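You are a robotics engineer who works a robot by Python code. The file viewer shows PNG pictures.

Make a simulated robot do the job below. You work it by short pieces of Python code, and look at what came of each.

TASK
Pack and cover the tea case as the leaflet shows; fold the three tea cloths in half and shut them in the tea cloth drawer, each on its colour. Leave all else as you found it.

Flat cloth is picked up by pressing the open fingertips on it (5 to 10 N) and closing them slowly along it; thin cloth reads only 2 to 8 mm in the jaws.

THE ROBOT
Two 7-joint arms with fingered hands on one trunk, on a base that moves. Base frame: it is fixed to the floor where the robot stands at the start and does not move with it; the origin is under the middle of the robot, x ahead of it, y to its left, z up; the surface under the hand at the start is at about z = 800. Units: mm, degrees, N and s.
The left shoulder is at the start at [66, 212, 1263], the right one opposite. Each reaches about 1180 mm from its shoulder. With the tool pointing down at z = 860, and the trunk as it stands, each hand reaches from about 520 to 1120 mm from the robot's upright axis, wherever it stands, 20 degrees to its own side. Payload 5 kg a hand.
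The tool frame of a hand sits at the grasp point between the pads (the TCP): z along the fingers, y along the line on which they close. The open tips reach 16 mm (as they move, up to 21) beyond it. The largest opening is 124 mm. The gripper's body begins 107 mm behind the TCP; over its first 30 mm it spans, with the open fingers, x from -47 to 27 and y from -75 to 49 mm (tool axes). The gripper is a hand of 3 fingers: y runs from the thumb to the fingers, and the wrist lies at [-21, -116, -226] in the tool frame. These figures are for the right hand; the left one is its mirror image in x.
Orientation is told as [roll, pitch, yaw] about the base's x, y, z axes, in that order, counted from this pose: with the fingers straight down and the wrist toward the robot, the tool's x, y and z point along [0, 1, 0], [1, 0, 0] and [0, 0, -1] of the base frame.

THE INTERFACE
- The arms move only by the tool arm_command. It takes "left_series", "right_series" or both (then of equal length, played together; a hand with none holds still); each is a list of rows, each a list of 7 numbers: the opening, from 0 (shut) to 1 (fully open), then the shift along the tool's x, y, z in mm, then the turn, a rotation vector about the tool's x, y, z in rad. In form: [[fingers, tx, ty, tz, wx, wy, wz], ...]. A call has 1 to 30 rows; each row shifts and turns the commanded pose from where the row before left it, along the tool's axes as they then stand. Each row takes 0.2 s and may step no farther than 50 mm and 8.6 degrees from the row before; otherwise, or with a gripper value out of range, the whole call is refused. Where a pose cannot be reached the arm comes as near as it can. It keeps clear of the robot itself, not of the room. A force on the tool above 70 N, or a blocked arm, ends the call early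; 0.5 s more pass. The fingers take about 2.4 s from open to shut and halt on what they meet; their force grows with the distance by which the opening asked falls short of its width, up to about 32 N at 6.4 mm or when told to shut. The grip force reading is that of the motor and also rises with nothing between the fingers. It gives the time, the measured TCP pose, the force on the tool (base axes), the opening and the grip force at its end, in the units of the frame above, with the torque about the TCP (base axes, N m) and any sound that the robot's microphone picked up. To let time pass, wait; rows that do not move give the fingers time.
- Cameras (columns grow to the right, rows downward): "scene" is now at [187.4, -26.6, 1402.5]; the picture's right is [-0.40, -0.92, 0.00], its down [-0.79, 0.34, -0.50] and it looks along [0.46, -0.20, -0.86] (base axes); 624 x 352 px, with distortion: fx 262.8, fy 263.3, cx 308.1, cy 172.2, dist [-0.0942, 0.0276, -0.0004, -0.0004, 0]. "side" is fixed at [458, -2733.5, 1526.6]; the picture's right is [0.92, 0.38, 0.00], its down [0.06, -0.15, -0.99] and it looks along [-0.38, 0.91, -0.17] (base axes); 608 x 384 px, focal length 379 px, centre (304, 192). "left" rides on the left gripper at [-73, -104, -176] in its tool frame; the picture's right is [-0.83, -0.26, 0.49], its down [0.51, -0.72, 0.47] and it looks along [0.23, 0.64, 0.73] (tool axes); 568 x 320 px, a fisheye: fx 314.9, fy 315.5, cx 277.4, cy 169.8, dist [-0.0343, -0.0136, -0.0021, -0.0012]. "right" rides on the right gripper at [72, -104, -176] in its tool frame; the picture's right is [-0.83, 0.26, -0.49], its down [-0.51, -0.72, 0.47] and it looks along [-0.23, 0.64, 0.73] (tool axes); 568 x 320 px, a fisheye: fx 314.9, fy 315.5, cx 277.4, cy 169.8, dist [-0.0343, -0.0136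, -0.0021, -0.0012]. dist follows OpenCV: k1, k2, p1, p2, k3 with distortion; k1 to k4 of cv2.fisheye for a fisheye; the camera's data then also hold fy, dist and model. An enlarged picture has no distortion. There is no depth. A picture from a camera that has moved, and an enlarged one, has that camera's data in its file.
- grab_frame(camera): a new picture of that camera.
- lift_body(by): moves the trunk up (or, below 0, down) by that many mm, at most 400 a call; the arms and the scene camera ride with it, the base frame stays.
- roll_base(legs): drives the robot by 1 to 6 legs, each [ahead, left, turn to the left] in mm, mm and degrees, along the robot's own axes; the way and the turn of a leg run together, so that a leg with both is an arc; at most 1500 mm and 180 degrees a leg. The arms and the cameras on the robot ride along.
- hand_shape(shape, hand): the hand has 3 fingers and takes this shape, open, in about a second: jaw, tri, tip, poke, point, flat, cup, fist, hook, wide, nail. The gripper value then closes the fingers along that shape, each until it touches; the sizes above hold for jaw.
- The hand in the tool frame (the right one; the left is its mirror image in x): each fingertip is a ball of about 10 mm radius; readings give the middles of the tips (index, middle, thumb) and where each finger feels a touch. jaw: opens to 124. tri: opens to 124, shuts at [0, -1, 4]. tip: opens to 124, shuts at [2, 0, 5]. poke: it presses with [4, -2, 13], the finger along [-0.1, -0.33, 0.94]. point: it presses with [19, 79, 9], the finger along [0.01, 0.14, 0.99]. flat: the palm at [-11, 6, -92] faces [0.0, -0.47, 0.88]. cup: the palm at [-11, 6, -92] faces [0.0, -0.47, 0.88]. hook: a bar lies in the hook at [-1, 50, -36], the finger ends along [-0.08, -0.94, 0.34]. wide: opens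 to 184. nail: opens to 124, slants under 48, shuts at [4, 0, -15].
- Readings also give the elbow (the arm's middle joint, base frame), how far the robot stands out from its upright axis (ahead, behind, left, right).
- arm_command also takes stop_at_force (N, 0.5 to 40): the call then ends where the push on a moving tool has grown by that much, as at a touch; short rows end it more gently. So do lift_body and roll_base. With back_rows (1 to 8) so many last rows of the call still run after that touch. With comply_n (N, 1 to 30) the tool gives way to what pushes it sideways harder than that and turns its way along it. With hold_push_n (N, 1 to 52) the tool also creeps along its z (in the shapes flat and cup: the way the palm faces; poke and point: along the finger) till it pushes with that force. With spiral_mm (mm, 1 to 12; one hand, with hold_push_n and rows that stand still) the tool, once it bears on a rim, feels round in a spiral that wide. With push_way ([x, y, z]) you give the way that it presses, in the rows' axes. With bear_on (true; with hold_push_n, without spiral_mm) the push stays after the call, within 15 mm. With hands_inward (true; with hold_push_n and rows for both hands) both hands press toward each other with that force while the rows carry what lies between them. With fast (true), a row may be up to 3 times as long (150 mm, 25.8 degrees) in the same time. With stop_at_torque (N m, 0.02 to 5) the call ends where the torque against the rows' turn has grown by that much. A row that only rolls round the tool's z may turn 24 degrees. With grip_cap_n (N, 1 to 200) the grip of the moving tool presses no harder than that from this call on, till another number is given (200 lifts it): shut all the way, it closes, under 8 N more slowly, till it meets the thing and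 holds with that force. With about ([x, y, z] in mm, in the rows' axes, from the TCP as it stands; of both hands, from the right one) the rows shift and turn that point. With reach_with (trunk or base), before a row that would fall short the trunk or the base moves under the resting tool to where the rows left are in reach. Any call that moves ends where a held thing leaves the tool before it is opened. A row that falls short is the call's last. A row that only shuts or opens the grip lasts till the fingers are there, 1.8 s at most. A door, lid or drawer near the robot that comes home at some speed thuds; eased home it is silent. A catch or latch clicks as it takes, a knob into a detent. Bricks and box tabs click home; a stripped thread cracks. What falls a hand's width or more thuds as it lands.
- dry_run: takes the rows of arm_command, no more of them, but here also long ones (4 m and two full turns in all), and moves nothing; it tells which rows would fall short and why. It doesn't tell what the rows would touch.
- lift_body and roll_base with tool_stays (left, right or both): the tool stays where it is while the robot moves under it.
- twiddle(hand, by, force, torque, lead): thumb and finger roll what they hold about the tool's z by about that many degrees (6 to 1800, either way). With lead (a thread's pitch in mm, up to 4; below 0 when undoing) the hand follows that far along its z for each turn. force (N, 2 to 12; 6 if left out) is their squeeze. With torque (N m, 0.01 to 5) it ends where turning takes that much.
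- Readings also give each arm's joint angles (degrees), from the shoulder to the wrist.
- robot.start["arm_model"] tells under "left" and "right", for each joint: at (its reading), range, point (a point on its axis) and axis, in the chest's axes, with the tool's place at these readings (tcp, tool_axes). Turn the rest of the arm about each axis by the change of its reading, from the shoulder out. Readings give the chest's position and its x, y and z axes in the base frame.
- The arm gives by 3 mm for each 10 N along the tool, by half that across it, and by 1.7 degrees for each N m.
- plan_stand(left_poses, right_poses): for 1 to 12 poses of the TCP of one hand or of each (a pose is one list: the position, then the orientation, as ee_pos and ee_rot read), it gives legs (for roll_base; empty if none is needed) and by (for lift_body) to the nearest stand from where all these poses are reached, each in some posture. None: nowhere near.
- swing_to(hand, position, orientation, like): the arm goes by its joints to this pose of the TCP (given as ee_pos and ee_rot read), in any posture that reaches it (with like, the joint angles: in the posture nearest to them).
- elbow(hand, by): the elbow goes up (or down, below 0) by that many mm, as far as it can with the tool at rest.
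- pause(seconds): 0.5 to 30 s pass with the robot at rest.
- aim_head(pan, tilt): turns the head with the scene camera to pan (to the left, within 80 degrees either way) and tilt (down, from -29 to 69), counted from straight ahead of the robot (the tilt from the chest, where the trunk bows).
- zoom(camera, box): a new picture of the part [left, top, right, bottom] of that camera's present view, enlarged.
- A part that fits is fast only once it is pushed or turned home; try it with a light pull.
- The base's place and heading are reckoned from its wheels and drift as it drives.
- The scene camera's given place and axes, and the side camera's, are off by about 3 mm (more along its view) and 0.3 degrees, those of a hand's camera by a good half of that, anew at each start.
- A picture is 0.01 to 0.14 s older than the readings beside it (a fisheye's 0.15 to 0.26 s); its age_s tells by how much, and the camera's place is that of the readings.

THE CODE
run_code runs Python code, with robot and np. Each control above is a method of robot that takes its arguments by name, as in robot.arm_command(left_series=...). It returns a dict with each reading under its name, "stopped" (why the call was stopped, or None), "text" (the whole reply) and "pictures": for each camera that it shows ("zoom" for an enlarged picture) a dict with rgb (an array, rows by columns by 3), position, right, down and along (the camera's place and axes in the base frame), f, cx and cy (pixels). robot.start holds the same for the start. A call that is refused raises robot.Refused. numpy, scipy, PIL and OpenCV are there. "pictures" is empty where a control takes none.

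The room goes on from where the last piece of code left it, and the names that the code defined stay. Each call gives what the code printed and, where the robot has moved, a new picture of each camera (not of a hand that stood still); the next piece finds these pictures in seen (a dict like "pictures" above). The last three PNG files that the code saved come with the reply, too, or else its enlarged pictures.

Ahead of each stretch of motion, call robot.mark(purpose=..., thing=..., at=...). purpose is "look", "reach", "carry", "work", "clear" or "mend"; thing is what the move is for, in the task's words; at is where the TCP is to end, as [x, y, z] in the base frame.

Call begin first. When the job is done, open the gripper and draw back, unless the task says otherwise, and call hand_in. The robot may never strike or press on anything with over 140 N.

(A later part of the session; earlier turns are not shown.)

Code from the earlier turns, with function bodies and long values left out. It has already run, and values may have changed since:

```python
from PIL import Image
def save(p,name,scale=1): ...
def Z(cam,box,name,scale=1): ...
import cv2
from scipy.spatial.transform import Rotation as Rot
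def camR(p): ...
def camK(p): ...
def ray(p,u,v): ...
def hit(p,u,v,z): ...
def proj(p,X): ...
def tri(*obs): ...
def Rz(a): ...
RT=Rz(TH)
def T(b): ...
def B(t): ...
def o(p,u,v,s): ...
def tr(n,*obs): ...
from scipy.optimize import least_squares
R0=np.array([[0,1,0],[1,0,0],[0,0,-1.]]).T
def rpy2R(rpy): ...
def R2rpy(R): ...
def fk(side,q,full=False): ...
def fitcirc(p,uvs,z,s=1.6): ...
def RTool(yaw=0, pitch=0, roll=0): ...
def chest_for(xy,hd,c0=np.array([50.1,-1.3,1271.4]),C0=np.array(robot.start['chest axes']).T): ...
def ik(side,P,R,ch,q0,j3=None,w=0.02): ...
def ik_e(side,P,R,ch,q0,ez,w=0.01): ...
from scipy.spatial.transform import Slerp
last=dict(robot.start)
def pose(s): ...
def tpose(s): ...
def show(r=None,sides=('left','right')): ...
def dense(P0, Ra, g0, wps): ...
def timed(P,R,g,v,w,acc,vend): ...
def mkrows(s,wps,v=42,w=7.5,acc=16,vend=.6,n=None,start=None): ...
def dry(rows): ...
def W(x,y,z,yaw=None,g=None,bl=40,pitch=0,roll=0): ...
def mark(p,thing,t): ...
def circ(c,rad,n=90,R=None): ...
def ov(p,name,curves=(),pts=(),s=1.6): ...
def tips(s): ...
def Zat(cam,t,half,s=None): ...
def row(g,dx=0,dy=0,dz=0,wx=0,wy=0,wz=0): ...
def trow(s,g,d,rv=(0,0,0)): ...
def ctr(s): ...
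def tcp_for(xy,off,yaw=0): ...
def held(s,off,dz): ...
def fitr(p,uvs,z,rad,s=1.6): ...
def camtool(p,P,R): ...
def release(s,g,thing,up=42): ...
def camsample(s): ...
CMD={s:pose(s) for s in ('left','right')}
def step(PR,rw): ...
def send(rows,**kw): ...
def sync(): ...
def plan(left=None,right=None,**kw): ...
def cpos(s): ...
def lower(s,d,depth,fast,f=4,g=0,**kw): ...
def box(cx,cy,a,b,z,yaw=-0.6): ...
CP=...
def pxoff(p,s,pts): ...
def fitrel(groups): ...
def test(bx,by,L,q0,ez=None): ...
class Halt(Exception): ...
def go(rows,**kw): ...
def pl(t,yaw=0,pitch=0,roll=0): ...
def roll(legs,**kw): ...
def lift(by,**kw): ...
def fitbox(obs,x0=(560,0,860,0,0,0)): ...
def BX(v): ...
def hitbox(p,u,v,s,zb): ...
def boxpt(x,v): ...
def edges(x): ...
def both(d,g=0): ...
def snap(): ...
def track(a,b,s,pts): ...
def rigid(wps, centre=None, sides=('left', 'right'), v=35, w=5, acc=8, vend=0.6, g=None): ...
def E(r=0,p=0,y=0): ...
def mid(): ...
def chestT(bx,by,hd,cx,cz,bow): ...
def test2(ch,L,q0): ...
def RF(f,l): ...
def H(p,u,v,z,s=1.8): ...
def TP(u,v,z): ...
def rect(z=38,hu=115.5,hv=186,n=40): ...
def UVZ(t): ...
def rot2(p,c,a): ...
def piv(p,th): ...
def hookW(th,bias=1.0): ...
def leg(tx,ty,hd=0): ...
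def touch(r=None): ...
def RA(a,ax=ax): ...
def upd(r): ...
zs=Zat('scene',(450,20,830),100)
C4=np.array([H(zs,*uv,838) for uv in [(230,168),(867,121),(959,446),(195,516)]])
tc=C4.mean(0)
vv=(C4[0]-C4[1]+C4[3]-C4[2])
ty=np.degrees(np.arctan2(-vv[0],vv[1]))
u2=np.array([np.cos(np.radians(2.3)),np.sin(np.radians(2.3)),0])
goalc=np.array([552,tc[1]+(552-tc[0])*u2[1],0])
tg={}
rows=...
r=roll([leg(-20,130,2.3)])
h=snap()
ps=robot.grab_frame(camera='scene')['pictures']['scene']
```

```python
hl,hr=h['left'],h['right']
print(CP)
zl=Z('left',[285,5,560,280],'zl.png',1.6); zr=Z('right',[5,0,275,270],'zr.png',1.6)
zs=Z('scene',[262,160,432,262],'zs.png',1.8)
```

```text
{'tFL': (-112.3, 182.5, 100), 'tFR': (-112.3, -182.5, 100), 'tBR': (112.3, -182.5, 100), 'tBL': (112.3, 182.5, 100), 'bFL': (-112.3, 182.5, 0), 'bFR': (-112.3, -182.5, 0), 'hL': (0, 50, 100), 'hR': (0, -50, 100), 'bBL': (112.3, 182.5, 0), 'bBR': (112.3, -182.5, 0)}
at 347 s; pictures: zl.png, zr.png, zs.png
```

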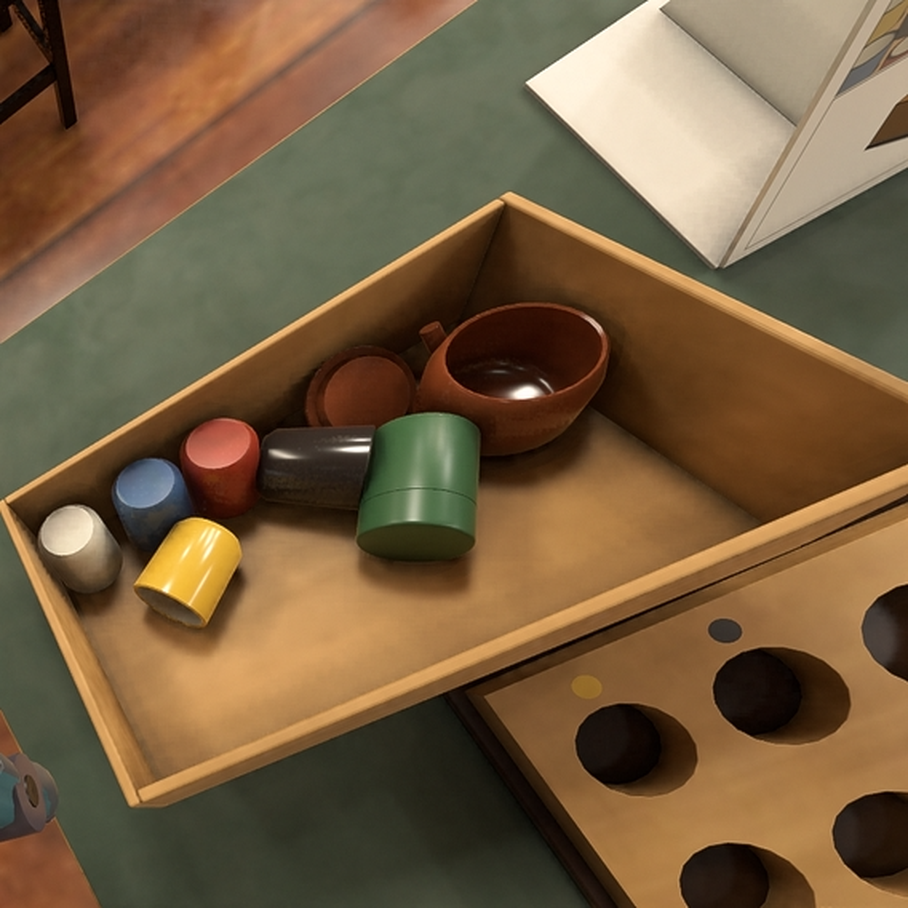

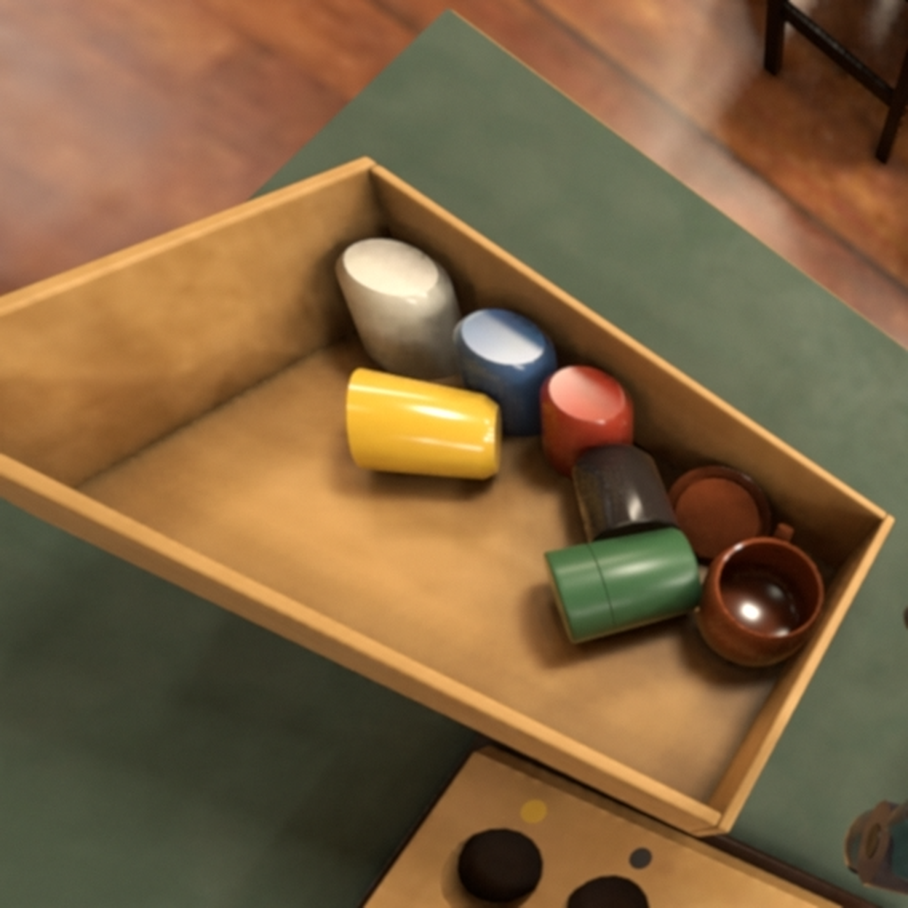

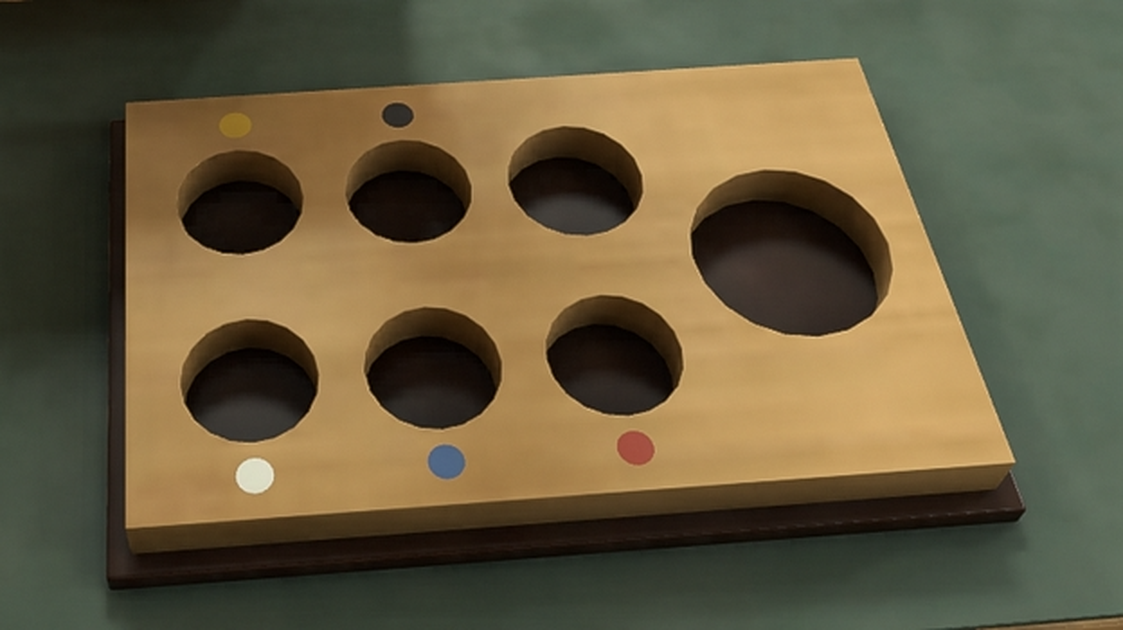

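```python
z0=np.zeros(3)
xb=fitbox([('tBL',hl,566,257,2,z0),('tBR',zl,508,191,1.6,z0),('tFL',zl,132,808,1.6,z0),('tBL',zr,367,155,1.6,z0),('tBR',zr,894,516,1.6,z0),('tFR',zr,728,832,1.6,z0)],(800,237,845,0,21,2))
Rb=Rot.from_euler('xyz',xb[3:],degrees=True).as_matrix(); ob=xb[:3]
C4=np.array([H(zs,*uv,838) for uv in [(126,102),(858,58),(1014,461),(126,527)]]); tc=C4.mean(0); vv=(C4[0]-C4[1]+C4[3]-C4[2]); ty=np.degrees(np.arctan2(-vv[0],vv[1])); print(C4,tc,ty)
print('yellow dot',H(zl,586,686,838,1.6),H(zr,534,810,838,1.6),H(zs,235,125,838)); tr('yd',o(zl,586,686,1.6),o(zr,534,810,1.6))
print('black dot',H(zl,725,630,838,1.6),H(zr,640,858,838,1.6),H(zs,398,115,838)); tr('bd',o(zl,725,630,1.6),o(zr,640,858,1.6))
P,R=pose('right')
zd=Zat('side',T(P+R@[0,-20,-70]),40)
im=cv2.resize(zd['rgb'].astype(np.uint8),None,fx=1.8,fy=1.8,interpolation=cv2.INTER_CUBIC)
off=(proj(zd,tips('right'))).mean(0)
for y in range(-100,101,20):
    for z in range(-160,21,20):
        u,v=(proj(zd,P+R@[0,y,z])[0]+.5)*1.8-.5; cv2.circle(im,(int(u),int(v)),3 if (y==0 or z==0) else 1,(0,255,0),-1)
for t in tips('right'):
    u,v=(proj(zd,t)[0]+.5)*1.8-.5; cv2.drawMarker(im,(int(u),int(v)),(255,0,0),cv2.MARKER_CROSS,12,1)
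Image.fromarray(im).save('zd.png'); print(last['right_fingertips'])
```

```text
centre, r,p,y [784.03, 238.4, 847.13, 0.1, 21.01, 1.57] res [1.9 1.1 2.8 3.  1.2 1.2]
[[ 651.7  200.7  838. ]
 [ 664.3 -149.8  838. ]
 [ 454.2 -156.7  838. ]
 [ 441.2  193.   838. ]] [552.9  21.8 838. ] 2.1023171605558124
yellow dot [636.6 148.1 838. ] [638.5 146.3 838. ] [635.8 149.7 838. ]
yd T [636.4 146.7 834.7] [0.9, 0.9]
black dot [639.5  72.  838. ] [641.   70.9 838. ] [638.6  73.7 838. ]
bd T [639.5  70.7 835.7] [0.7, 0.7]
[[7.9, 47.1, 5.2], [-15.8, 47.0, 4.7], [-0.6, -47.8, 3.3]]
at 347 s; pictures: zd.png
```

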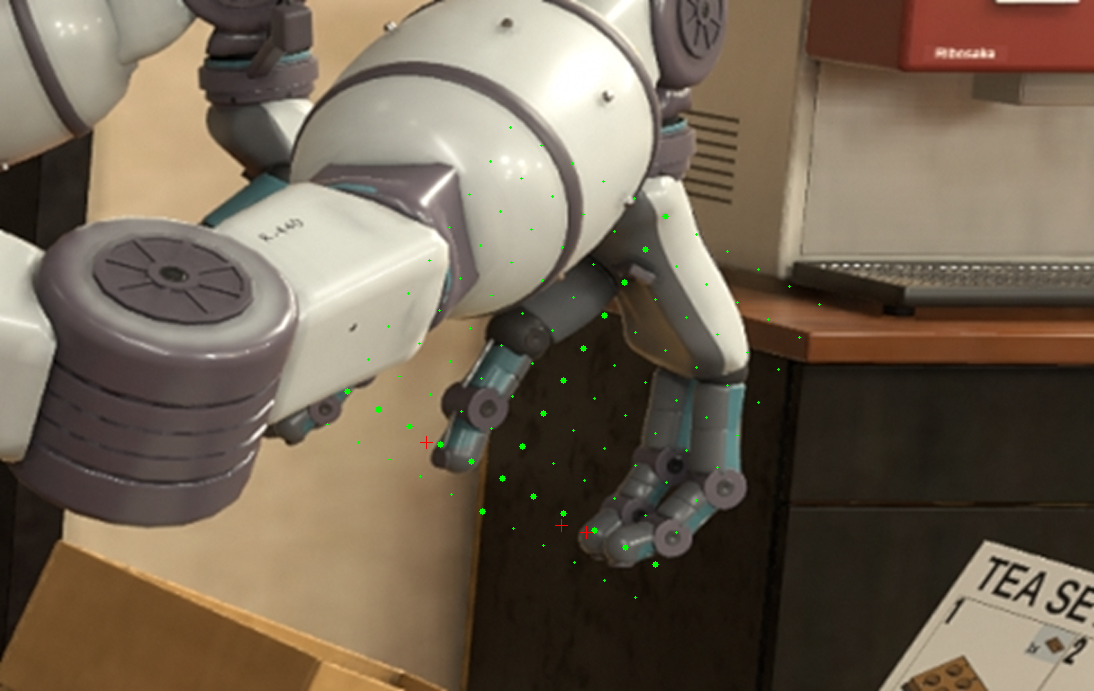

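```python
a1=Z('left',[300,75,440,215],'a1.png',1.6); a2=Z('right',[25,10,165,150],'a2.png',1.6)
```

```text
at 347 s; pictures: a1.png, a2.png
```

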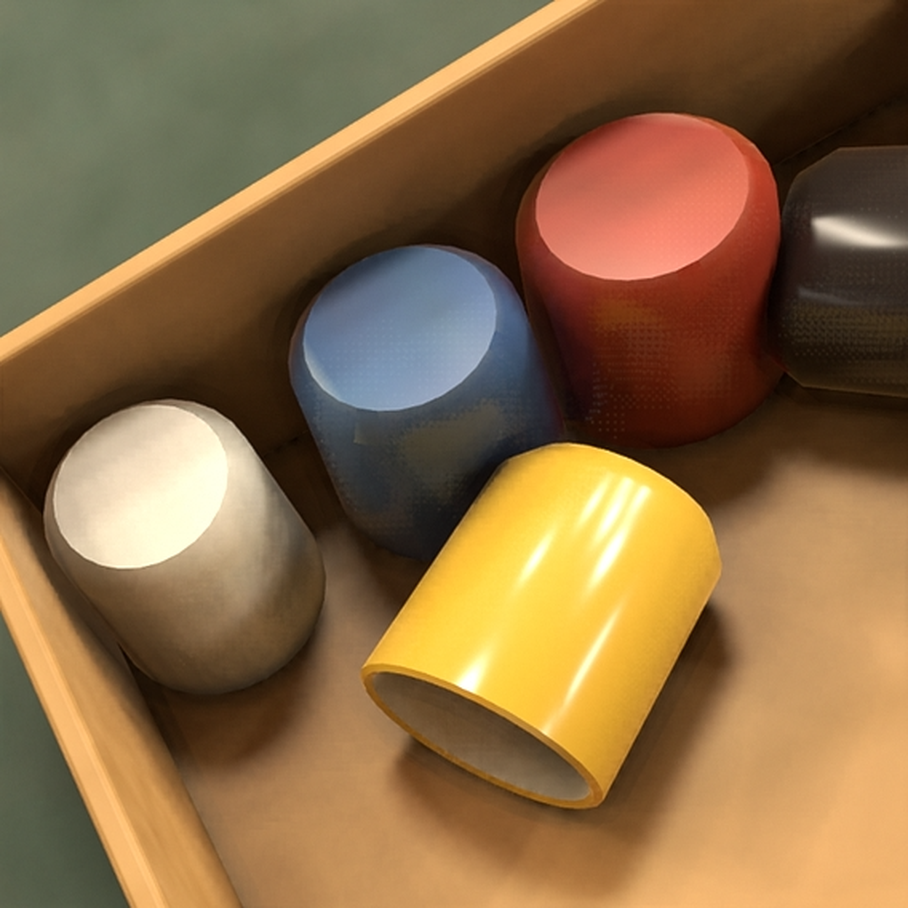

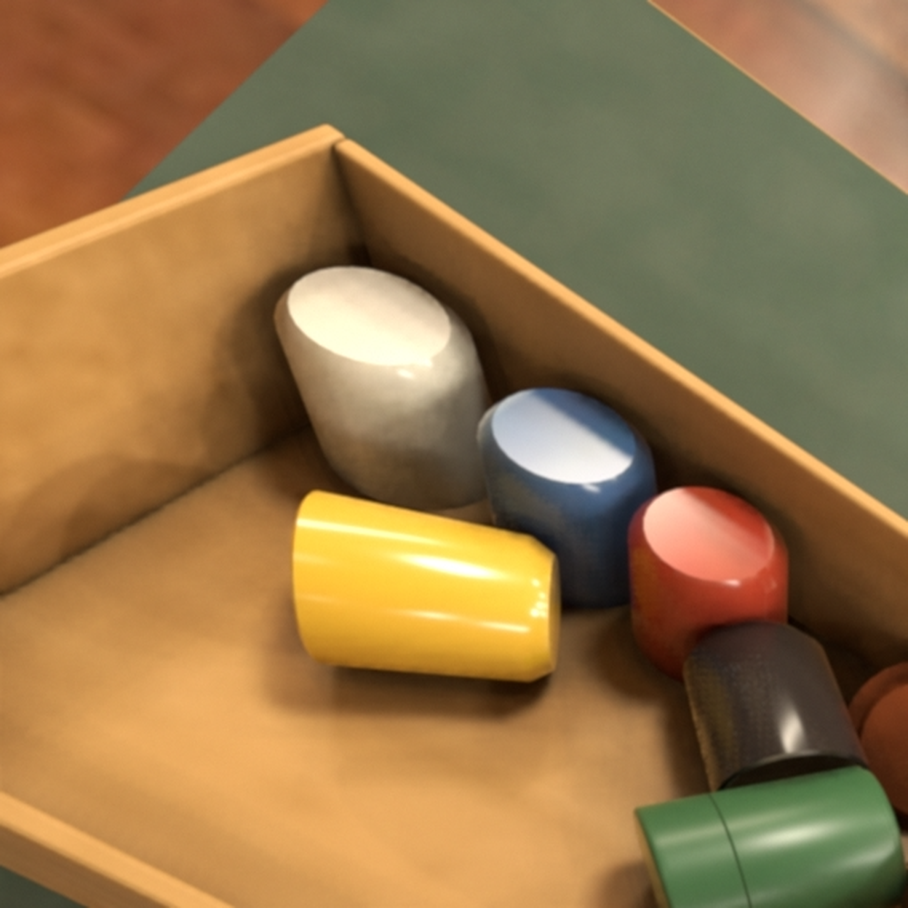

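```python
b1=Z('left',[412,40,545,173],'b1.png',1.6); b2=Z('right',[90,75,235,220],'b2.png',1.6)
```

```text
at 347 s; pictures: b1.png, b2.png
```

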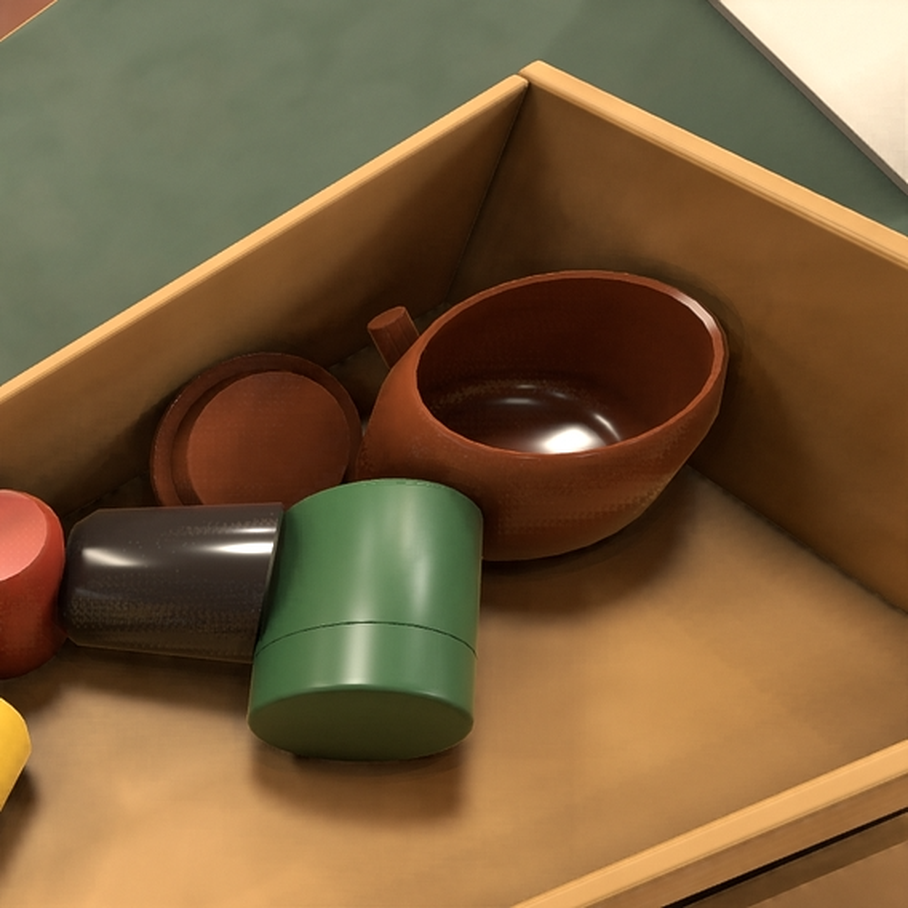

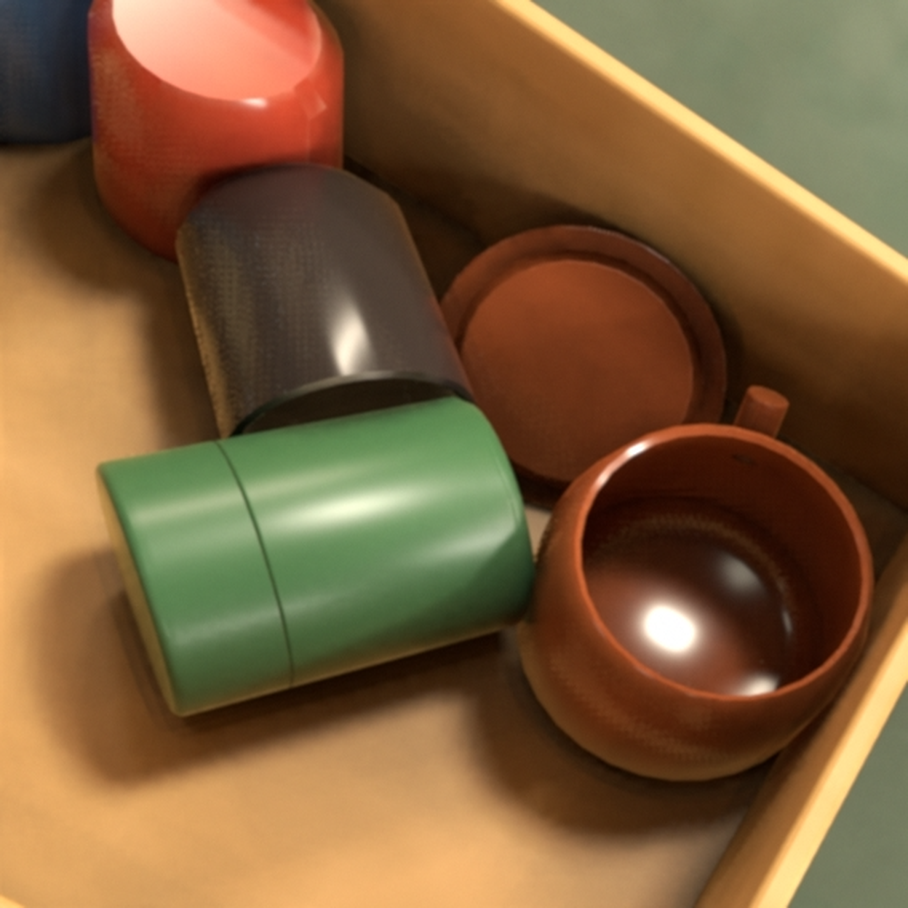

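```python
PROF={'cup':[(0,20.),(6.5,24.8),(62,28.6)],'caddy':[(0,26),(4,29),(75,29)],'pot':[(0,30),(8,37),(25,41.5),(42,40.8),(60.5,36.4)],'lid':[(-6,30),(0,38.7),(4,38.7),(14,15),(26,8)]}
def sdf2(prof,z,r):
    P=np.array([(prof[0][0],-100)]+list(prof)+[(prof[-1][0],-100)],float); Q=np.stack([z,r],-1); dm=None; inside=np.ones(z.shape,bool)
    for a,b in zip(P[:-1],P[1:]):
        e=b-a; t=np.clip(((Q-a)@e)/(e@e),0,1); d=np.linalg.norm(Q-a-t[...,None]*e,axis=-1); dm=d if dm is None else np.minimum(dm,d)
        inside&=((Q-a)@np.array([-e[1],e[0]])<=0)
    return np.where(inside,-dm,dm)
def basis(a):
    a=np.array(a,float)/np.linalg.norm(a); e1=np.cross(a,[0,0,1.] if abs(a[2])<.9 else [1.,0,0]); e1/=np.linalg.norm(e1); return e1,np.cross(a,e1),a
def fitrev(prof,c0,a0,obs,wprior=(0.002,0.02),name=''):
    # c: centre of the bottom (T); a: axis. obs: (pic,scale,points[,(z,r)])
    e1,e2,a0=basis(a0); rs=[]; zm=(prof[0][0]+prof[-1][0])/2; m0=np.array(c0,float)+a0*zm
    for ob_ in obs:
        p,s,pts=ob_[:3]; rr=[ray(*o(p,u,v,s)) for u,v in pts]; rs.append((T(rr[0][0]),np.array([T(x[1]) for x in rr]),ob_[3] if len(ob_)>3 else None))
    th=np.linspace(0,2*np.pi,720,endpoint=False); ts=np.linspace(-70,70,561)
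    def un(x):
        a=a0+(x[3]*e1+x[4]*e2)/57.3; a/=np.linalg.norm(a); return m0+x[:3]-a*zm,a
    def f(x):
        c,a=un(x); e=[]
        for O,D,ring in rs:
            if ring is None:
                t0=D@(c+a*zm-O); X=O+D[:,None,:]*(t0[:,None]+ts)[...,None]-c; z=X@a; r=np.linalg.norm(X-z[...,None]*a,axis=-1)
                e+=list(sdf2(prof,z,r).min(1))
            else:
                b1_,b2_,_=basis(a); C=c+a*ring[0]+ring[1]*(np.cos(th)[:,None]*b1_+np.sin(th)[:,None]*b2_)-O
                d=np.sqrt(np.maximum(0,(C**2).sum(1)[None]-(D@C.T)**2)); k=d.argmin(1)
                tg=np.roll(C,-1,0)-np.roll(C,1,0); n=np.cross(tg[k],D); n/=np.linalg.norm(n,axis=1)[:,None]; e+=list((n*C[k]).sum(1))
        return np.r_[e,wprior[0]*x[:3],wprior[1]*x[3:]]
    s=least_squares(f,np.zeros(5),diff_step=None,x_scale=1,loss='soft_l1',f_scale=.8,jac=lambda x:np.stack([(f(x+d)-f(x-d))/.4 for d in .2*np.eye(5)],1),max_nfev=40)
    c,a=un(s.x); res=s.fun[:-5]; print(name,'bottom',c.round(1).tolist(),'axis',[round(float(x),3) for x in a],'rms %.2f max %.1f'%(np.sqrt(np.mean(res**2)),abs(res).max())); return c,a
def rings(prof,c,a):
    b1_,b2_,a=basis(a); th=np.linspace(0,2*np.pi,50)
    return np.array([B(c+a*z+r*(np.cos(t)*b1_+np.sin(t)*b2_)) for z,r in prof for t in th])
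bx=lambda v: ob+Rb@np.array(v,float)
xb_=lambda t: Rb.T@(np.array(t,float)-ob)
OBJ={}
OBJ['yellow']=fitrev(PROF['cup'],bx((40,75,32)),Rb@[-.7,.7,0],[(a1,1.6,[(400,612),(450,530),(494,468),(560,444),(620,454),(680,487),(716,535),(718,582),(680,654),(630,752)]),(a1,1.6,[(362,676),(390,663),(450,684),(540,728),(600,790),(570,808),(470,776),(400,727)],(62,28.6)),(a2,1.6,[(400,505),(500,528),(545,545),(560,610),(553,670),(520,681),(420,673),(330,665),(300,640),(293,560),(302,503)])],name='yellow')
OBJ['white']=fitrev(PROF['cup'],bx((80,147,68)),Rb@[0,0,-1],[(a1,1.6,[(55,500),(75,445),(150,404),(210,425),(228,470),(205,535),(130,568),(75,550)],(0,20)),(a1,1.6,[(260,457),(318,545),(322,610),(270,675),(200,693),(140,670),(80,595)]),(a2,1.6,[(288,303),(310,273),(360,267),(425,290),(450,330),(420,362),(350,358),(305,333)],(0,20)),(a2,1.6,[(290,370),(320,450),(370,497),(450,508),(475,345),(488,400)])],name='white')
OBJ['blue']=fitrev(PROF['cup'],bx((80,82,68)),Rb@[0,0,-1],[(a1,1.6,[(304,345),(330,283),(410,245),(475,263),(496,310),(470,375),(385,411),(325,392)],(0,20)),(a1,1.6,[(300,410),(340,505),(380,548),(415,559),(530,325),(555,390)]),(a2,1.6,[(491,425),(510,396),(550,389),(612,412),(634,455),(600,482),(540,475),(502,450)],(0,20)),(a2,1.6,[(484,470),(494,520),(590,607),(625,604),(655,470)])],name='blue')
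OBJ['red']=fitrev(PROF['cup'],bx((80,26,68)),Rb@[0,0,-1],[(a1,1.6,[(537,213),(565,150),(660,113),(728,133),(749,175),(715,245),(625,280),(560,259)],(0,20)),(a1,1.6,[(518,260),(545,350),(620,442),(680,445),(750,410),(779,210)]),(a2,1.6,[(643,523),(660,494),(700,487),(755,510),(774,552),(745,580),(690,575),(653,548)],(0,20)),(a2,1.6,[(629,560),(632,625),(660,668),(788,570),(788,615)])],name='red')
OBJ['black']=fitrev(PROF['cup'],bx((62,3,32)),Rb@[-.45,-.9,0],[(b1,1.6,[(100,510),(180,506),(270,503),(70,533),(60,600),(80,645),(160,653),(245,662)]),(b2,1.6,[(178,250),(198,340),(218,425),(215,186),(300,163),(370,182),(405,215),(440,305),(465,375)]),(b2,1.6,[(240,420),(290,388),(370,371),(450,379)],(62,28.6))],name='black')
OBJ['caddy']=fitrev(PROF['caddy'],bx((25,-80,35)),Rb@[-.75,.65,0],[(b1,1.6,[(284,515),(330,490),(400,479),(460,491),(482,520),(479,600),(475,690),(258,640),(248,715),(290,752),(360,760),(430,755),(468,735)]),(b2,1.6,[(105,464),(200,445),(330,420),(440,399),(485,420),(520,500),(533,580),(515,625),(400,656),(280,690),(185,715),(150,660),(115,555),(98,485)])],name='caddy')
OBJ['pot']=fitrev(PROF['pot'],bx((32,-136,6)),Rb@[0,0,1],[(b1,1.6,[(412,375),(430,325),(500,284),(580,270),(670,285),(720,325),(726,370),(680,425),(600,455),(520,462),(440,432)],(60.5,36.4)),(b1,1.6,[(520,560),(590,545),(650,505),(700,445),(375,410),(358,460)]),(b2,1.6,[(575,540),(600,470),(690,424),(780,440),(850,505),(873,590),(840,670),(750,703),(660,685),(595,620)],(60.5,36.4)),(b2,1.6,[(522,660),(560,725),(640,772),(720,777),(790,740),(545,530)])],name='pot')
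OBJ['lid']=fitrev(PROF['lid'],bx((70,-75,30)),Rb@[0.3,0,-1],[(b1,1.6,[(150,470),(170,405),(230,359),(290,354),(345,385),(361,430),(160,503)],(0,38.7)),(b2,1.6,[(445,295),(490,247),(580,225),(660,255),(715,320),(725,390),(530,473),(560,485)],(0,38.7))],name='lid')
for k,(c,a) in OBJ.items(): print(k,xb_(c),np.round(100*Rb.T@a))
allr=[rings(PROF[k if k in PROF else 'cup'],*v) for k,v in OBJ.items()]
ov(zl,'zl.png',allr); ov(zr,'zr.png',allr)
```

```text
yellow bottom [827.9, 298.1, 860.6] axis [-0.525, 0.828, 0.198] rms 1.63 max 4.5
white bottom [878.9, 389.4, 879.6] axis [-0.348, 0.007, -0.937] rms 1.05 max 2.3
blue bottom [882.5, 322.8, 879.1] axis [-0.347, 0.001, -0.938] rms 1.06 max 2.1
red bottom [882.6, 266.6, 880.7] axis [-0.34, -0.027, -0.94] rms 1.08 max 2.2
black bottom [859.6, 240.7, 847.9] axis [-0.601, -0.766, 0.229] rms 0.82 max 2.2
caddy bottom [821.8, 156.3, 864.9] axis [-0.731, 0.602, 0.321] rms 0.90 max 2.3
pot bottom [817.4, 101.5, 837.6] axis [0.381, 0.005, 0.925] rms 1.25 max 2.5
lid bottom [873.1, 161.2, 844.0] axis [-0.297, 0.056, -0.953] rms 2.25 max 4.6
yellow [37.7 58.6 28.8] [-54.  84.   0.]
white [ 80.7 148.5  65.5] [   1.    2. -100.]
blue [82.6 81.8 65.8] [   1.    1. -100.]
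red [80.6 25.6 66.9] [   2.   -2. -100.]
black [70.3  0.3 27.9] [-66. -75.  -1.]
caddy [ 26.8 -83.1  29.4] [-78.  62.   4.]
pot [  31.1 -137.8    2. ] [  2.  -0. 100.]
lid [ 82.3 -79.6  28.4] [   7.    6. -100.]
at 347 s; pictures: zl.png, zr.png
```

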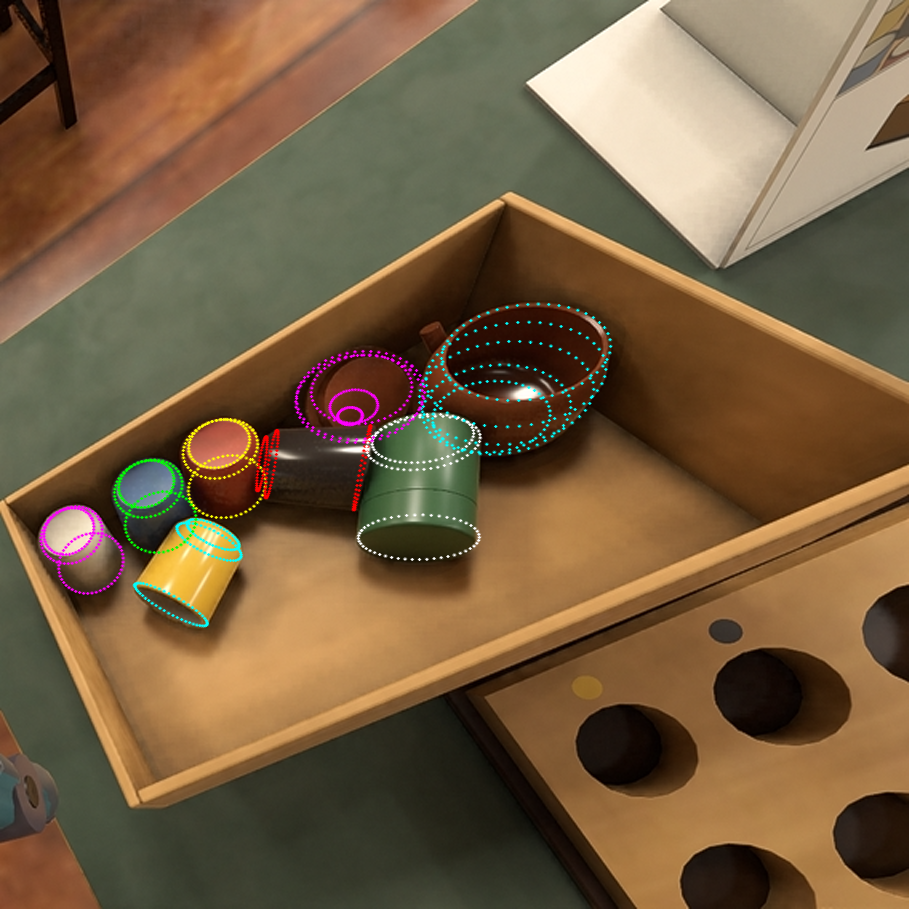

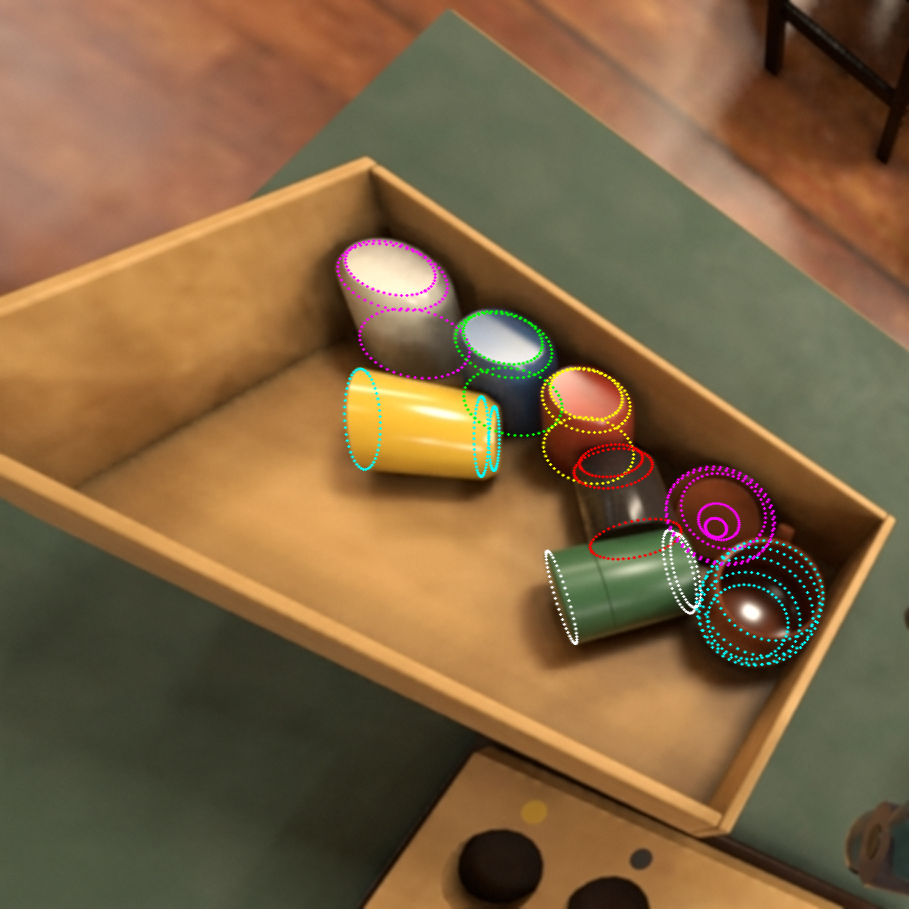

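```python
import linecache
src=''.join(linecache.getlines(fitrev.__code__.co_filename)); L0=[l for l in src.split('\n') if l.startswith("OBJ['")]
OBS={}; _f=fitrev
def _cap(prof,c0,a0,obs,name=''): OBS[name]=obs; return OBJ[name]
exec('\n'.join(L0),{**globals(),'fitrev':_cap})
def resid(prof,c,a,obs):
    e=[]; th=np.linspace(0,2*np.pi,720,endpoint=False); ts=np.linspace(-70,70,561)
    for ob_ in obs:
        p,s,pts=ob_[:3]; rr=[ray(*o(p,u,v,s)) for u,v in pts]; O=T(rr[0][0]); D=np.array([T(x[1]*1000)/1000 for x in rr]); D/=np.linalg.norm(D,axis=1)[:,None]
        if len(ob_)==3:
            t0=D@(c+a*30-O); X=O+D[:,None,:]*(t0[:,None]+ts)[...,None]-c; z=X@a; r=np.linalg.norm(X-z[...,None]*a,axis=-1); e+=list(sdf2(prof,z,r).min(1))
        else:
            ring=prof[0] if ob_[3][0]==0 else prof[-1]
            b1_,b2_,_=basis(a); C=c+a*ring[0]+ring[1]*(np.cos(th)[:,None]*b1_+np.sin(th)[:,None]*b2_)-O
            d=np.sqrt(np.maximum(0,(C**2).sum(1)[None]-(D@C.T)**2)); k=d.argmin(1); tg=np.roll(C,-1,0)-np.roll(C,1,0); n=np.cross(tg[k],D); n/=np.linalg.norm(n,axis=1)[:,None]; e+=list((n*C[k]).sum(1))
    return np.array(e)
print(T(np.array([.12345,.5,.3])).tolist())
nm=['yellow','white','blue','red']
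def fj(x):
    prof=[(0,x[0]),(x[1],x[2]),(x[3],x[4])]; e=[]
    for i,k in enumerate(nm):
        c,a=OBJ[k]; e1,e2,_=basis(a); d=x[5+5*i:10+5*i]; a2_=a+(d[3]*e1+d[4]*e2)/57.3; e+=list(resid(prof,c+d[:3],a2_/np.linalg.norm(a2_),OBS[k]))
    return np.array(e)
x0=np.r_[20,6.5,24.8,62,28.6,np.zeros(20)]
s=least_squares(fj,x0,jac=lambda x:np.stack([(fj(x+d)-fj(x-d))/.4 for d in .2*np.eye(25)],1),max_nfev=8)
print(s.x.round(1).tolist(),np.sqrt(np.mean(s.fun**2)).round(2))
```

```text
[0.29553970065083585, 0.4217774150416477, 0.3]
[21.2, 5.2, 26.7, 65.0, 28.4, 0.8, 0.3, -5.0, -0.8, -3.8, 0.7, 0.8, -1.3, 0.4, 0.2, 0.7, 0.3, -1.2, 0.2, 0.2, 0.6, -0.1, -1.7, -0.2, 0.5] 0.41
at 347 s; pictures: none, as the robot has not moved
```

```python
PROF['cup']=[(0,21.2),(5.2,26.7),(64.5,28.4)]; HC=64.5
PROF['lid']=[(-5,30),(0,37),(4,37),(14,15),(26,8)]
for k in OBS:
    ob_=[x if len(x)==3 or k in('pot',) else (*x[:3],(0,37) if k=='lid' else PROF['cup'][0] if x[3][0]==0 else PROF['cup'][-1]) for x in OBS[k]]
    OBJ[k]=fitrev(PROF[k if k in PROF else 'cup'],*OBJ[k],ob_,name=k); print('    box',xb_(OBJ[k][0]),np.round(100*Rb.T@OBJ[k][1]))
def handcaps(side,w,full=True):
    t=w/2+10.5; k=47-t
    mp=75+(t-47)*.16 if t>47 else 75-.7*k; md=65+(t-47)*.65 if t>47 else 65-.95*k
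    ip=58+(t-47)*.6 if t>47 else 58-.6*k; idd=56.5+(t-47)*.85 if t>47 else 56.5-.9*k
    ch=[([(8.5,t,5),(8.5,idd,-16),(9,ip,-48),(10,38,-94)],[10,10.5,12,12]),([(-16,t,5),(-16,md,-12),(-16,mp,-46),(-16,45,-97)],[10,10.5,12,12]),
        ([(0,-t,3),(0,-t-2,-25),(0,-t*.8-13,-66),(3,-5,-122)],[10,12,15,22]),([(0,-t-7,-23),(0,-t-8,-24)],[11,11]),
        ([(13,34,-100),(5,-20,-150),(-10,-60,-185)],[17,24,34]),([(-20,34,-100),(-15,-20,-150),(-21,-116,-226)],[17,24,48]),([(-21,-85,-200),(72,-104,-176)],[20,26])]
    pts=[];rs=[];ids=[]
    for j,(P_,R_) in enumerate(ch):
        P_=np.array(P_,float)
        for i in range(len(P_)-1):
            n=max(2,int(np.linalg.norm(P_[i+1]-P_[i])/7))
            for u in np.linspace(0,1,n): pts.append(P_[i]+(P_[i+1]-P_[i])*u); rs.append(R_[i]+(R_[i+1]-R_[i])*u); ids.append(j)
    pts=np.array(pts)
    if side=='left': pts[:,0]*=-1
    return pts,np.array(rs),np.array(ids)
def sdbox(X,c,h): q=abs(X-c)-h; return np.linalg.norm(np.maximum(q,0),axis=-1)+np.minimum(q.max(-1),0)
def sd_cover(X):
    q=(X-ob)@Rb
    return np.min([sdbox(q,np.array(c),np.array(h_)) for c,h_ in [((0,0,-3),(112.5,183,3)),((109.5,0,47),(3,183,53)),((-109.5,0,47),(3,183,53)),((0,180,47),(112.5,3,53)),((0,-180,47),(112.5,3,53))]],0)
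def sd_obj(k,X,pose_=None):
    c,a=OBJ[k] if pose_ is None else pose_; d=X-c; z=d@a; return sdf2(PROF[k if k in PROF else 'cup'],z,np.linalg.norm(d-z[:,None]*a,axis=1))
def clear(side,P,R,w,skip=(),back=(0,15,30,50,80),cover=True):
    pts,rs,ids=handcaps(side,w); X=np.concatenate([P+(pts-[0,0,b])@R.T for b in back]); rr=np.tile(rs,len(back)); out={}
    if cover: out['cover']=(sd_cover(X)-rr).min()
    out['table']=(X[:,2]-800-rr).min()
    for k in OBJ:
        if k not in skip: out[k]=(sd_obj(k,X)-rr).min()
    return {k:round(float(v),1) for k,v in out.items() if v<25}
def chnow(): return np.array(last['chest position'],float),np.array(last['chest axes']).T
def iks(side,P,R,q0=None):
    q,e,pts=ik(side,B(P),RT@R,chnow(),np.array(last[side+'_joint angles'] if q0 is None else q0,float)); return q,e,np.array([T(p) for p in pts])
def lyinggrasp(side,k,s,beta,alpha,flip,dz=2):
    c,a=OBJ[k]; n=Rb[:,2]-a*(Rb[:,2]@a); n/=np.linalg.norm(n)
    side_=np.cross(a,n); side_*=np.sign(-side_@Rb[:,0])          # toward the near wall
    up=np.cos(np.radians(beta))*n+np.sin(np.radians(beta))*side_
    z=-(np.cos(np.radians(alpha))*up+np.sin(np.radians(alpha))*a); x=a-z*(a@z); x/=np.linalg.norm(x)
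    x*=(1 if side=='right' else -1)*flip; R=np.stack([x,np.cross(z,x),z],1)
    return c+a*s-z*dz,R
def ypr(R): return np.round(Rot.from_matrix(R@R0.T).as_euler('xyz',degrees=True))
for side in ('left','right'):
  for flip in (1,-1):
    for beta,alpha in [(0,0),(15,0),(25,0),(15,25)]:
        P,R=lyinggrasp(side,'yellow',34 if flip>0 else 28,beta,alpha,flip); q,e,pts=iks(side,P,R)
        print(side,flip,beta,alpha,P.round(0),ypr(R),clear(side,P,R,68,skip=('yellow',)),'ik',round(e),q.round(0))
```

```text
yellow bottom [828.6, 298.6, 856.0] axis [-0.529, 0.809, 0.257] rms 0.52 max 1.4
    box [39.9 59.  24.7] [-56.  82.   6.]
white bottom [879.6, 390.3, 878.1] axis [-0.356, -0.001, -0.935] rms 0.26 max 0.8
    box [ 82.  149.3  64.4] [   0.    1. -100.]
blue bottom [883.3, 323.2, 877.7] axis [-0.353, -0.001, -0.935] rms 0.38 max 0.8
    box [83.8 82.1 64.8] [   1.    1. -100.]
red bottom [883.3, 266.5, 878.7] axis [-0.353, -0.018, -0.936] rms 0.46 max 1.5
    box [82.  25.5 65.3] [   1.   -1. -100.]
black bottom [859.1, 239.5, 843.3] axis [-0.59, -0.744, 0.313] rms 0.43 max 1.2
    box [71.5 -0.9 23.4] [-68. -73.   7.]
caddy bottom [821.8, 156.3, 864.9] axis [-0.731, 0.602, 0.321] rms 0.90 max 2.3
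    box [ 26.8 -83.1  29.4] [-78.  62.   4.]
pot bottom [817.4, 101.5, 837.6] axis [0.381, 0.005, 0.925] rms 1.25 max 2.5
    box [  31.1 -137.8    2. ] [  2.  -0. 100.]
lid bottom [872.2, 162.3, 846.4] axis [-0.173, 0.002, -0.985] rms 1.52 max 3.9
    box [ 80.6 -78.5  30.3] [ 19.   1. -98.]
left 1 0 0 [811. 326. 867.] [ -16.  -17. -142.] {'cover': 12.8, 'white': 0.1, 'blue': -1.1} ik 64 [ 107.    2. -142.   10.  164. -115. -135.]
left 1 15 0 [811. 326. 867.] [ -15.   -3. -146.] {'cover': 1.4, 'white': 8.8, 'blue': 1.0} ik 19 [ 104.    1.  -90.    9.  104. -115. -134.]
left 1 25 0 [811. 326. 867.] [ -15.    7. -149.] {'cover': -5.7, 'white': 11.4, 'blue': 2.4} ik 0 [  99.    7.  -67.   28.   79. -115. -125.]
left 1 15 25 [810. 326. 867.] [  10.   -3. -146.] {'cover': -0.6, 'white': 4.9, 'blue': 1.7} ik 0 [  91.   16.  -46.   39.   83. -113. -130.]
left -1 0 0 [815. 321. 865.] [16. 17. 38.] {'cover': 12.8, 'white': -16.7, 'blue': -13.8} ik 0 [  89.   22.  -62.   72.   38. -104.   65.]
left -1 15 0 [814. 321. 865.] [15.  3. 34.] {'cover': 3.9, 'white': -7.1, 'blue': -13.8} ik 0 [  86.   25.  -65.   82.   25. -102.   69.]
left -1 25 0 [814. 321. 865.] [15. -7. 31.] {'cover': -3.4, 'white': 1.4, 'blue': -12.3} ik 0 [  84.   26.  -68.   87.   16. -101.   72.]
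left -1 15 25 [814. 322. 865.] [-10.   3.  34.] {'cover': 3.9, 'white': -11.3, 'blue': -12.4} ik 0 [ 74.  32. -51.  94.  25. -87.  77.]
right 1 0 0 [811. 326. 867.] [16. 17. 38.] {'cover': 2.3, 'white': -5.5, 'blue': -14.5} ik 0 [ 90.   4. -60.  56.  63. -75.  14.]
right 1 15 0 [811. 326. 867.] [15.  3. 34.] {'cover': 4.2, 'white': 2.1, 'blue': -14.8} ik 0 [ 84.  11. -60.  72.  55. -62.  23.]
right 1 25 0 [811. 326. 867.] [15. -7. 31.] {'cover': -3.0, 'white': 8.1, 'blue': -14.8} ik 0 [ 80.  15. -60.  79.  47. -54.  29.]
right 1 15 25 [810. 326. 867.] [-10.   3.  34.] {'cover': 4.3, 'white': -0.5, 'blue': -13.0} ik 0 [ 91.   9. -74.  76.  38. -70.  31.]
right -1 0 0 [815. 321. 865.] [ -16.  -17. -142.] {'cover': 12.8, 'white': 3.3, 'blue': -6.7} ik 130 [ 105.  -20.  -97.    9.  100. -115.  172.]
right -1 15 0 [814. 321. 865.] [ -15.   -3. -146.] {'cover': 1.4, 'white': 11.4, 'blue': -4.7} ik 73 [ 100.  -22.  -23.    9.   26. -114.  171.]
right -1 25 0 [814. 321. 865.] [ -15.    7. -149.] {'cover': -5.7, 'white': 13.9, 'blue': -3.4} ik 36 [ 100.  -22.   -7.    9.   11. -111.  170.]
right -1 15 25 [814. 322. 865.] [  10.   -3. -146.] {'cover': -3.6, 'white': 6.3, 'blue': -4.2} ik 82 [  98.  -23.  -44.   15.   27. -115.  172.]
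at 347 s; pictures: none, as the robot has not moved
```

```python
import itertools
res=[]
for s_,beta,alpha,dz,off in itertools.product((42,46,50),(5,12,20,28),(20,30,38),(2,6),(0,4)):
    P,R=lyinggrasp('right','yellow',s_,beta,alpha,1,dz); P=P-R[:,1]*off
    c=clear('right',P,R,66,skip=('yellow',),back=(0,20,50)); res.append((min(c.values()),s_,beta,alpha,dz,off,c))
res.sort(key=lambda x:-x[0])
for x in res[:14]: print(x)
print([x for x in res if x[3]==30 and x[1]==46][:4]); print([x for x in res if x[3]==38][:3])
```

```text
(4.7, 50, 20, 30, 6, 0, {'cover': 5.2, 'white': 4.7, 'blue': 5.6})
(4.1, 50, 20, 20, 6, 0, {'cover': 5.4, 'white': 4.3, 'blue': 4.1})
(4.1, 50, 20, 20, 6, 4, {'cover': 4.1, 'white': 6.3, 'blue': 5.3})
(3.9, 50, 20, 30, 6, 4, {'cover': 3.9, 'white': 6.5, 'blue': 6.8})
(3.0, 46, 20, 30, 6, 4, {'cover': 3.7, 'white': 7.2, 'blue': 3.0})
(2.2, 46, 20, 38, 6, 0, {'cover': 2.2, 'white': 4.9, 'blue': 3.2})
(1.9, 50, 20, 30, 2, 0, {'cover': 1.9, 'white': 1.9, 'blue': 3.4})
(1.7, 46, 20, 30, 6, 0, {'cover': 5.0, 'white': 5.2, 'blue': 1.7})
(1.5, 46, 20, 20, 6, 4, {'cover': 3.8, 'white': 7.3, 'blue': 1.5})
(1.4, 50, 20, 20, 2, 0, {'cover': 1.8, 'white': 1.4, 'blue': 2.6})
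(1.4, 50, 20, 38, 2, 0, {'cover': 1.4, 'white': 2.2, 'blue': 4.4})
(0.8, 42, 20, 38, 6, 4, {'cover': 0.9, 'white': 7.4, 'blue': 0.8})
(0.6, 46, 20, 38, 2, 0, {'cover': 1.7, 'white': 2.8, 'blue': 0.6})
(0.5, 50, 20, 20, 2, 4, {'cover': 0.5, 'white': 3.9, 'blue': 3.6})
[(3.0, 46, 20, 30, 6, 4, {'cover': 3.7, 'white': 7.2, 'blue': 3.0}), (1.7, 46, 20, 30, 6, 0, {'cover': 5.0, 'white': 5.2, 'blue': 1.7}), (0.3, 46, 20, 30, 2, 4, {'cover': 0.3, 'white': 5.1, 'blue': 0.8}), (-0.5, 46, 12, 30, 6, 4, {'cover': 10.1, 'white': -0.5, 'blue': 2.2})]
[(2.2, 46, 20, 38, 6, 0, {'cover': 2.2, 'white': 4.9, 'blue': 3.2}), (1.4, 50, 20, 38, 2, 0, {'cover': 1.4, 'white': 2.2, 'blue': 4.4}), (0.8, 42, 20, 38, 6, 4, {'cover': 0.9, 'white': 7.4, 'blue': 0.8})]
at 347 s; pictures: none, as the robot has not moved
```

```python
def WR(P,R,g=None,bl=30): return (B(P),RT@R,g,bl)
def poses(side,rows):
    c=CMD[side]; out=[]
    for rw in rows: c=step(c,rw); out.append((T(c[0]),RT.T@c[1],rw[0]))
    return out
def chk(rows,skip=(),cover=True):
    PS={s:poses(s,rows[s]) for s in rows}; n=len(next(iter(rows.values())))
    for s in ('left','right'):
        if s not in PS: PS[s]=[(cpos(s),RT.T@CMD[s][1],last[s+'_width']/124)]*n
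    for s in rows:
        m={}
        for i,(P,R,g) in enumerate(PS[s]):
            for k,v in clear(s,P,R,max(g*124,last[s+'_width'] if g==0 else 0),skip,back=(0,),cover=cover).items():
                if v<m.get(k,(99,))[0]: m[k]=(v,i+1)
        print(s,n,'rows; nearest',m)
    d=[]
    for i in range(n):
        X={}
        for s in PS:
            P,R,g=PS[s][i]; pts,rs,_=handcaps(s,max(g*124,last[s+'_width'] if g==0 else 0)); X[s]=(P+pts@R.T,rs)
        d.append((np.linalg.norm(X['left'][0][:,None]-X['right'][0][None],axis=2)-X['left'][1][:,None]-X['right'][1][None]).min())
    print('hand to hand',round(min(d)),'row',int(np.argmin(d))+1)
def dryq(rows):
    t=robot.dry_run(**{s+'_series':rows[s][:30] for s in rows})['text']; print({s:len(rows[s]) for s in rows},[l for l in t.split('\n') if 'fingertips at' not in l])
TRC=np.array([553.3,20.2]); TRY=2.1
REL={'yellow':(45.5,123.4),'black':(45.3,48),'caddy':(45,-28),'white':(-43.5,124.7),'blue':(-44,49),'red':(-44.7,-26.7),'pot':(-1,-114)}
e=lambda cx: fitcirc(zs,cx,838,1.8)
hs={'yellow':[(178,203),(200,163),(243,150),(288,168),(302,200),(283,238),(238,254),(195,238)],'black':[(346,192),(365,153),(408,140),(453,156),(471,192),(452,229),(410,242),(365,228)],'caddy':[(509,175),(527,139),(570,126),(622,145),(642,185),(625,221),(580,235),(530,216)],
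'white':[(181,382),(202,337),(250,319),(298,335),(319,378),(298,423),(250,441),(202,425)],'blue':[(364,367),(383,324),(430,307),(478,324),(501,367),(482,411),(435,428),(386,411)],'red':[(546,350),(563,311),(608,295),(660,313),(683,357),(665,399),(620,415),(567,395)],'pot':[(690,240),(712,190),(775,170),(855,197),(892,262),(870,317),(808,336),(728,307)]}
for k in hs: print(k,end=' '); fitcirc(zs,hs[k],838,1.8)
P,R=lyinggrasp('right','yellow',48,19,32,1,4); P=P-R[:,1]*1.5; Py,Ry=P,R; print(P,ypr(R),clear('right',P,R,66,skip=('yellow',)))
rows=plan(right=[WR((805,200,1050),Slerp([0,1],Rot.from_matrix([RT.T@CMD['right'][1],R]))(.6).as_matrix(),.55,80),WR(P-R[:,2]*125,R,.54,30),WR(P-R[:,2]*62,R,.535)],left=[W(770,570,1085,-20,.6,pitch=15)])
chk(rows); dryq(rows)
```

```text
yellow black caddy white blue red pot [801.2 337.6 872.1] [-17.  -1.  33.] {'cover': 3.7, 'white': 3.2, 'blue': 3.2}
left 13 rows; nearest {}
right 13 rows; nearest {'cover': (9.2, 13)}
hand to hand 95 row 10
{'left': 13, 'right': 13} ['every row is in reach']
at 347 s; pictures: scene, side
```

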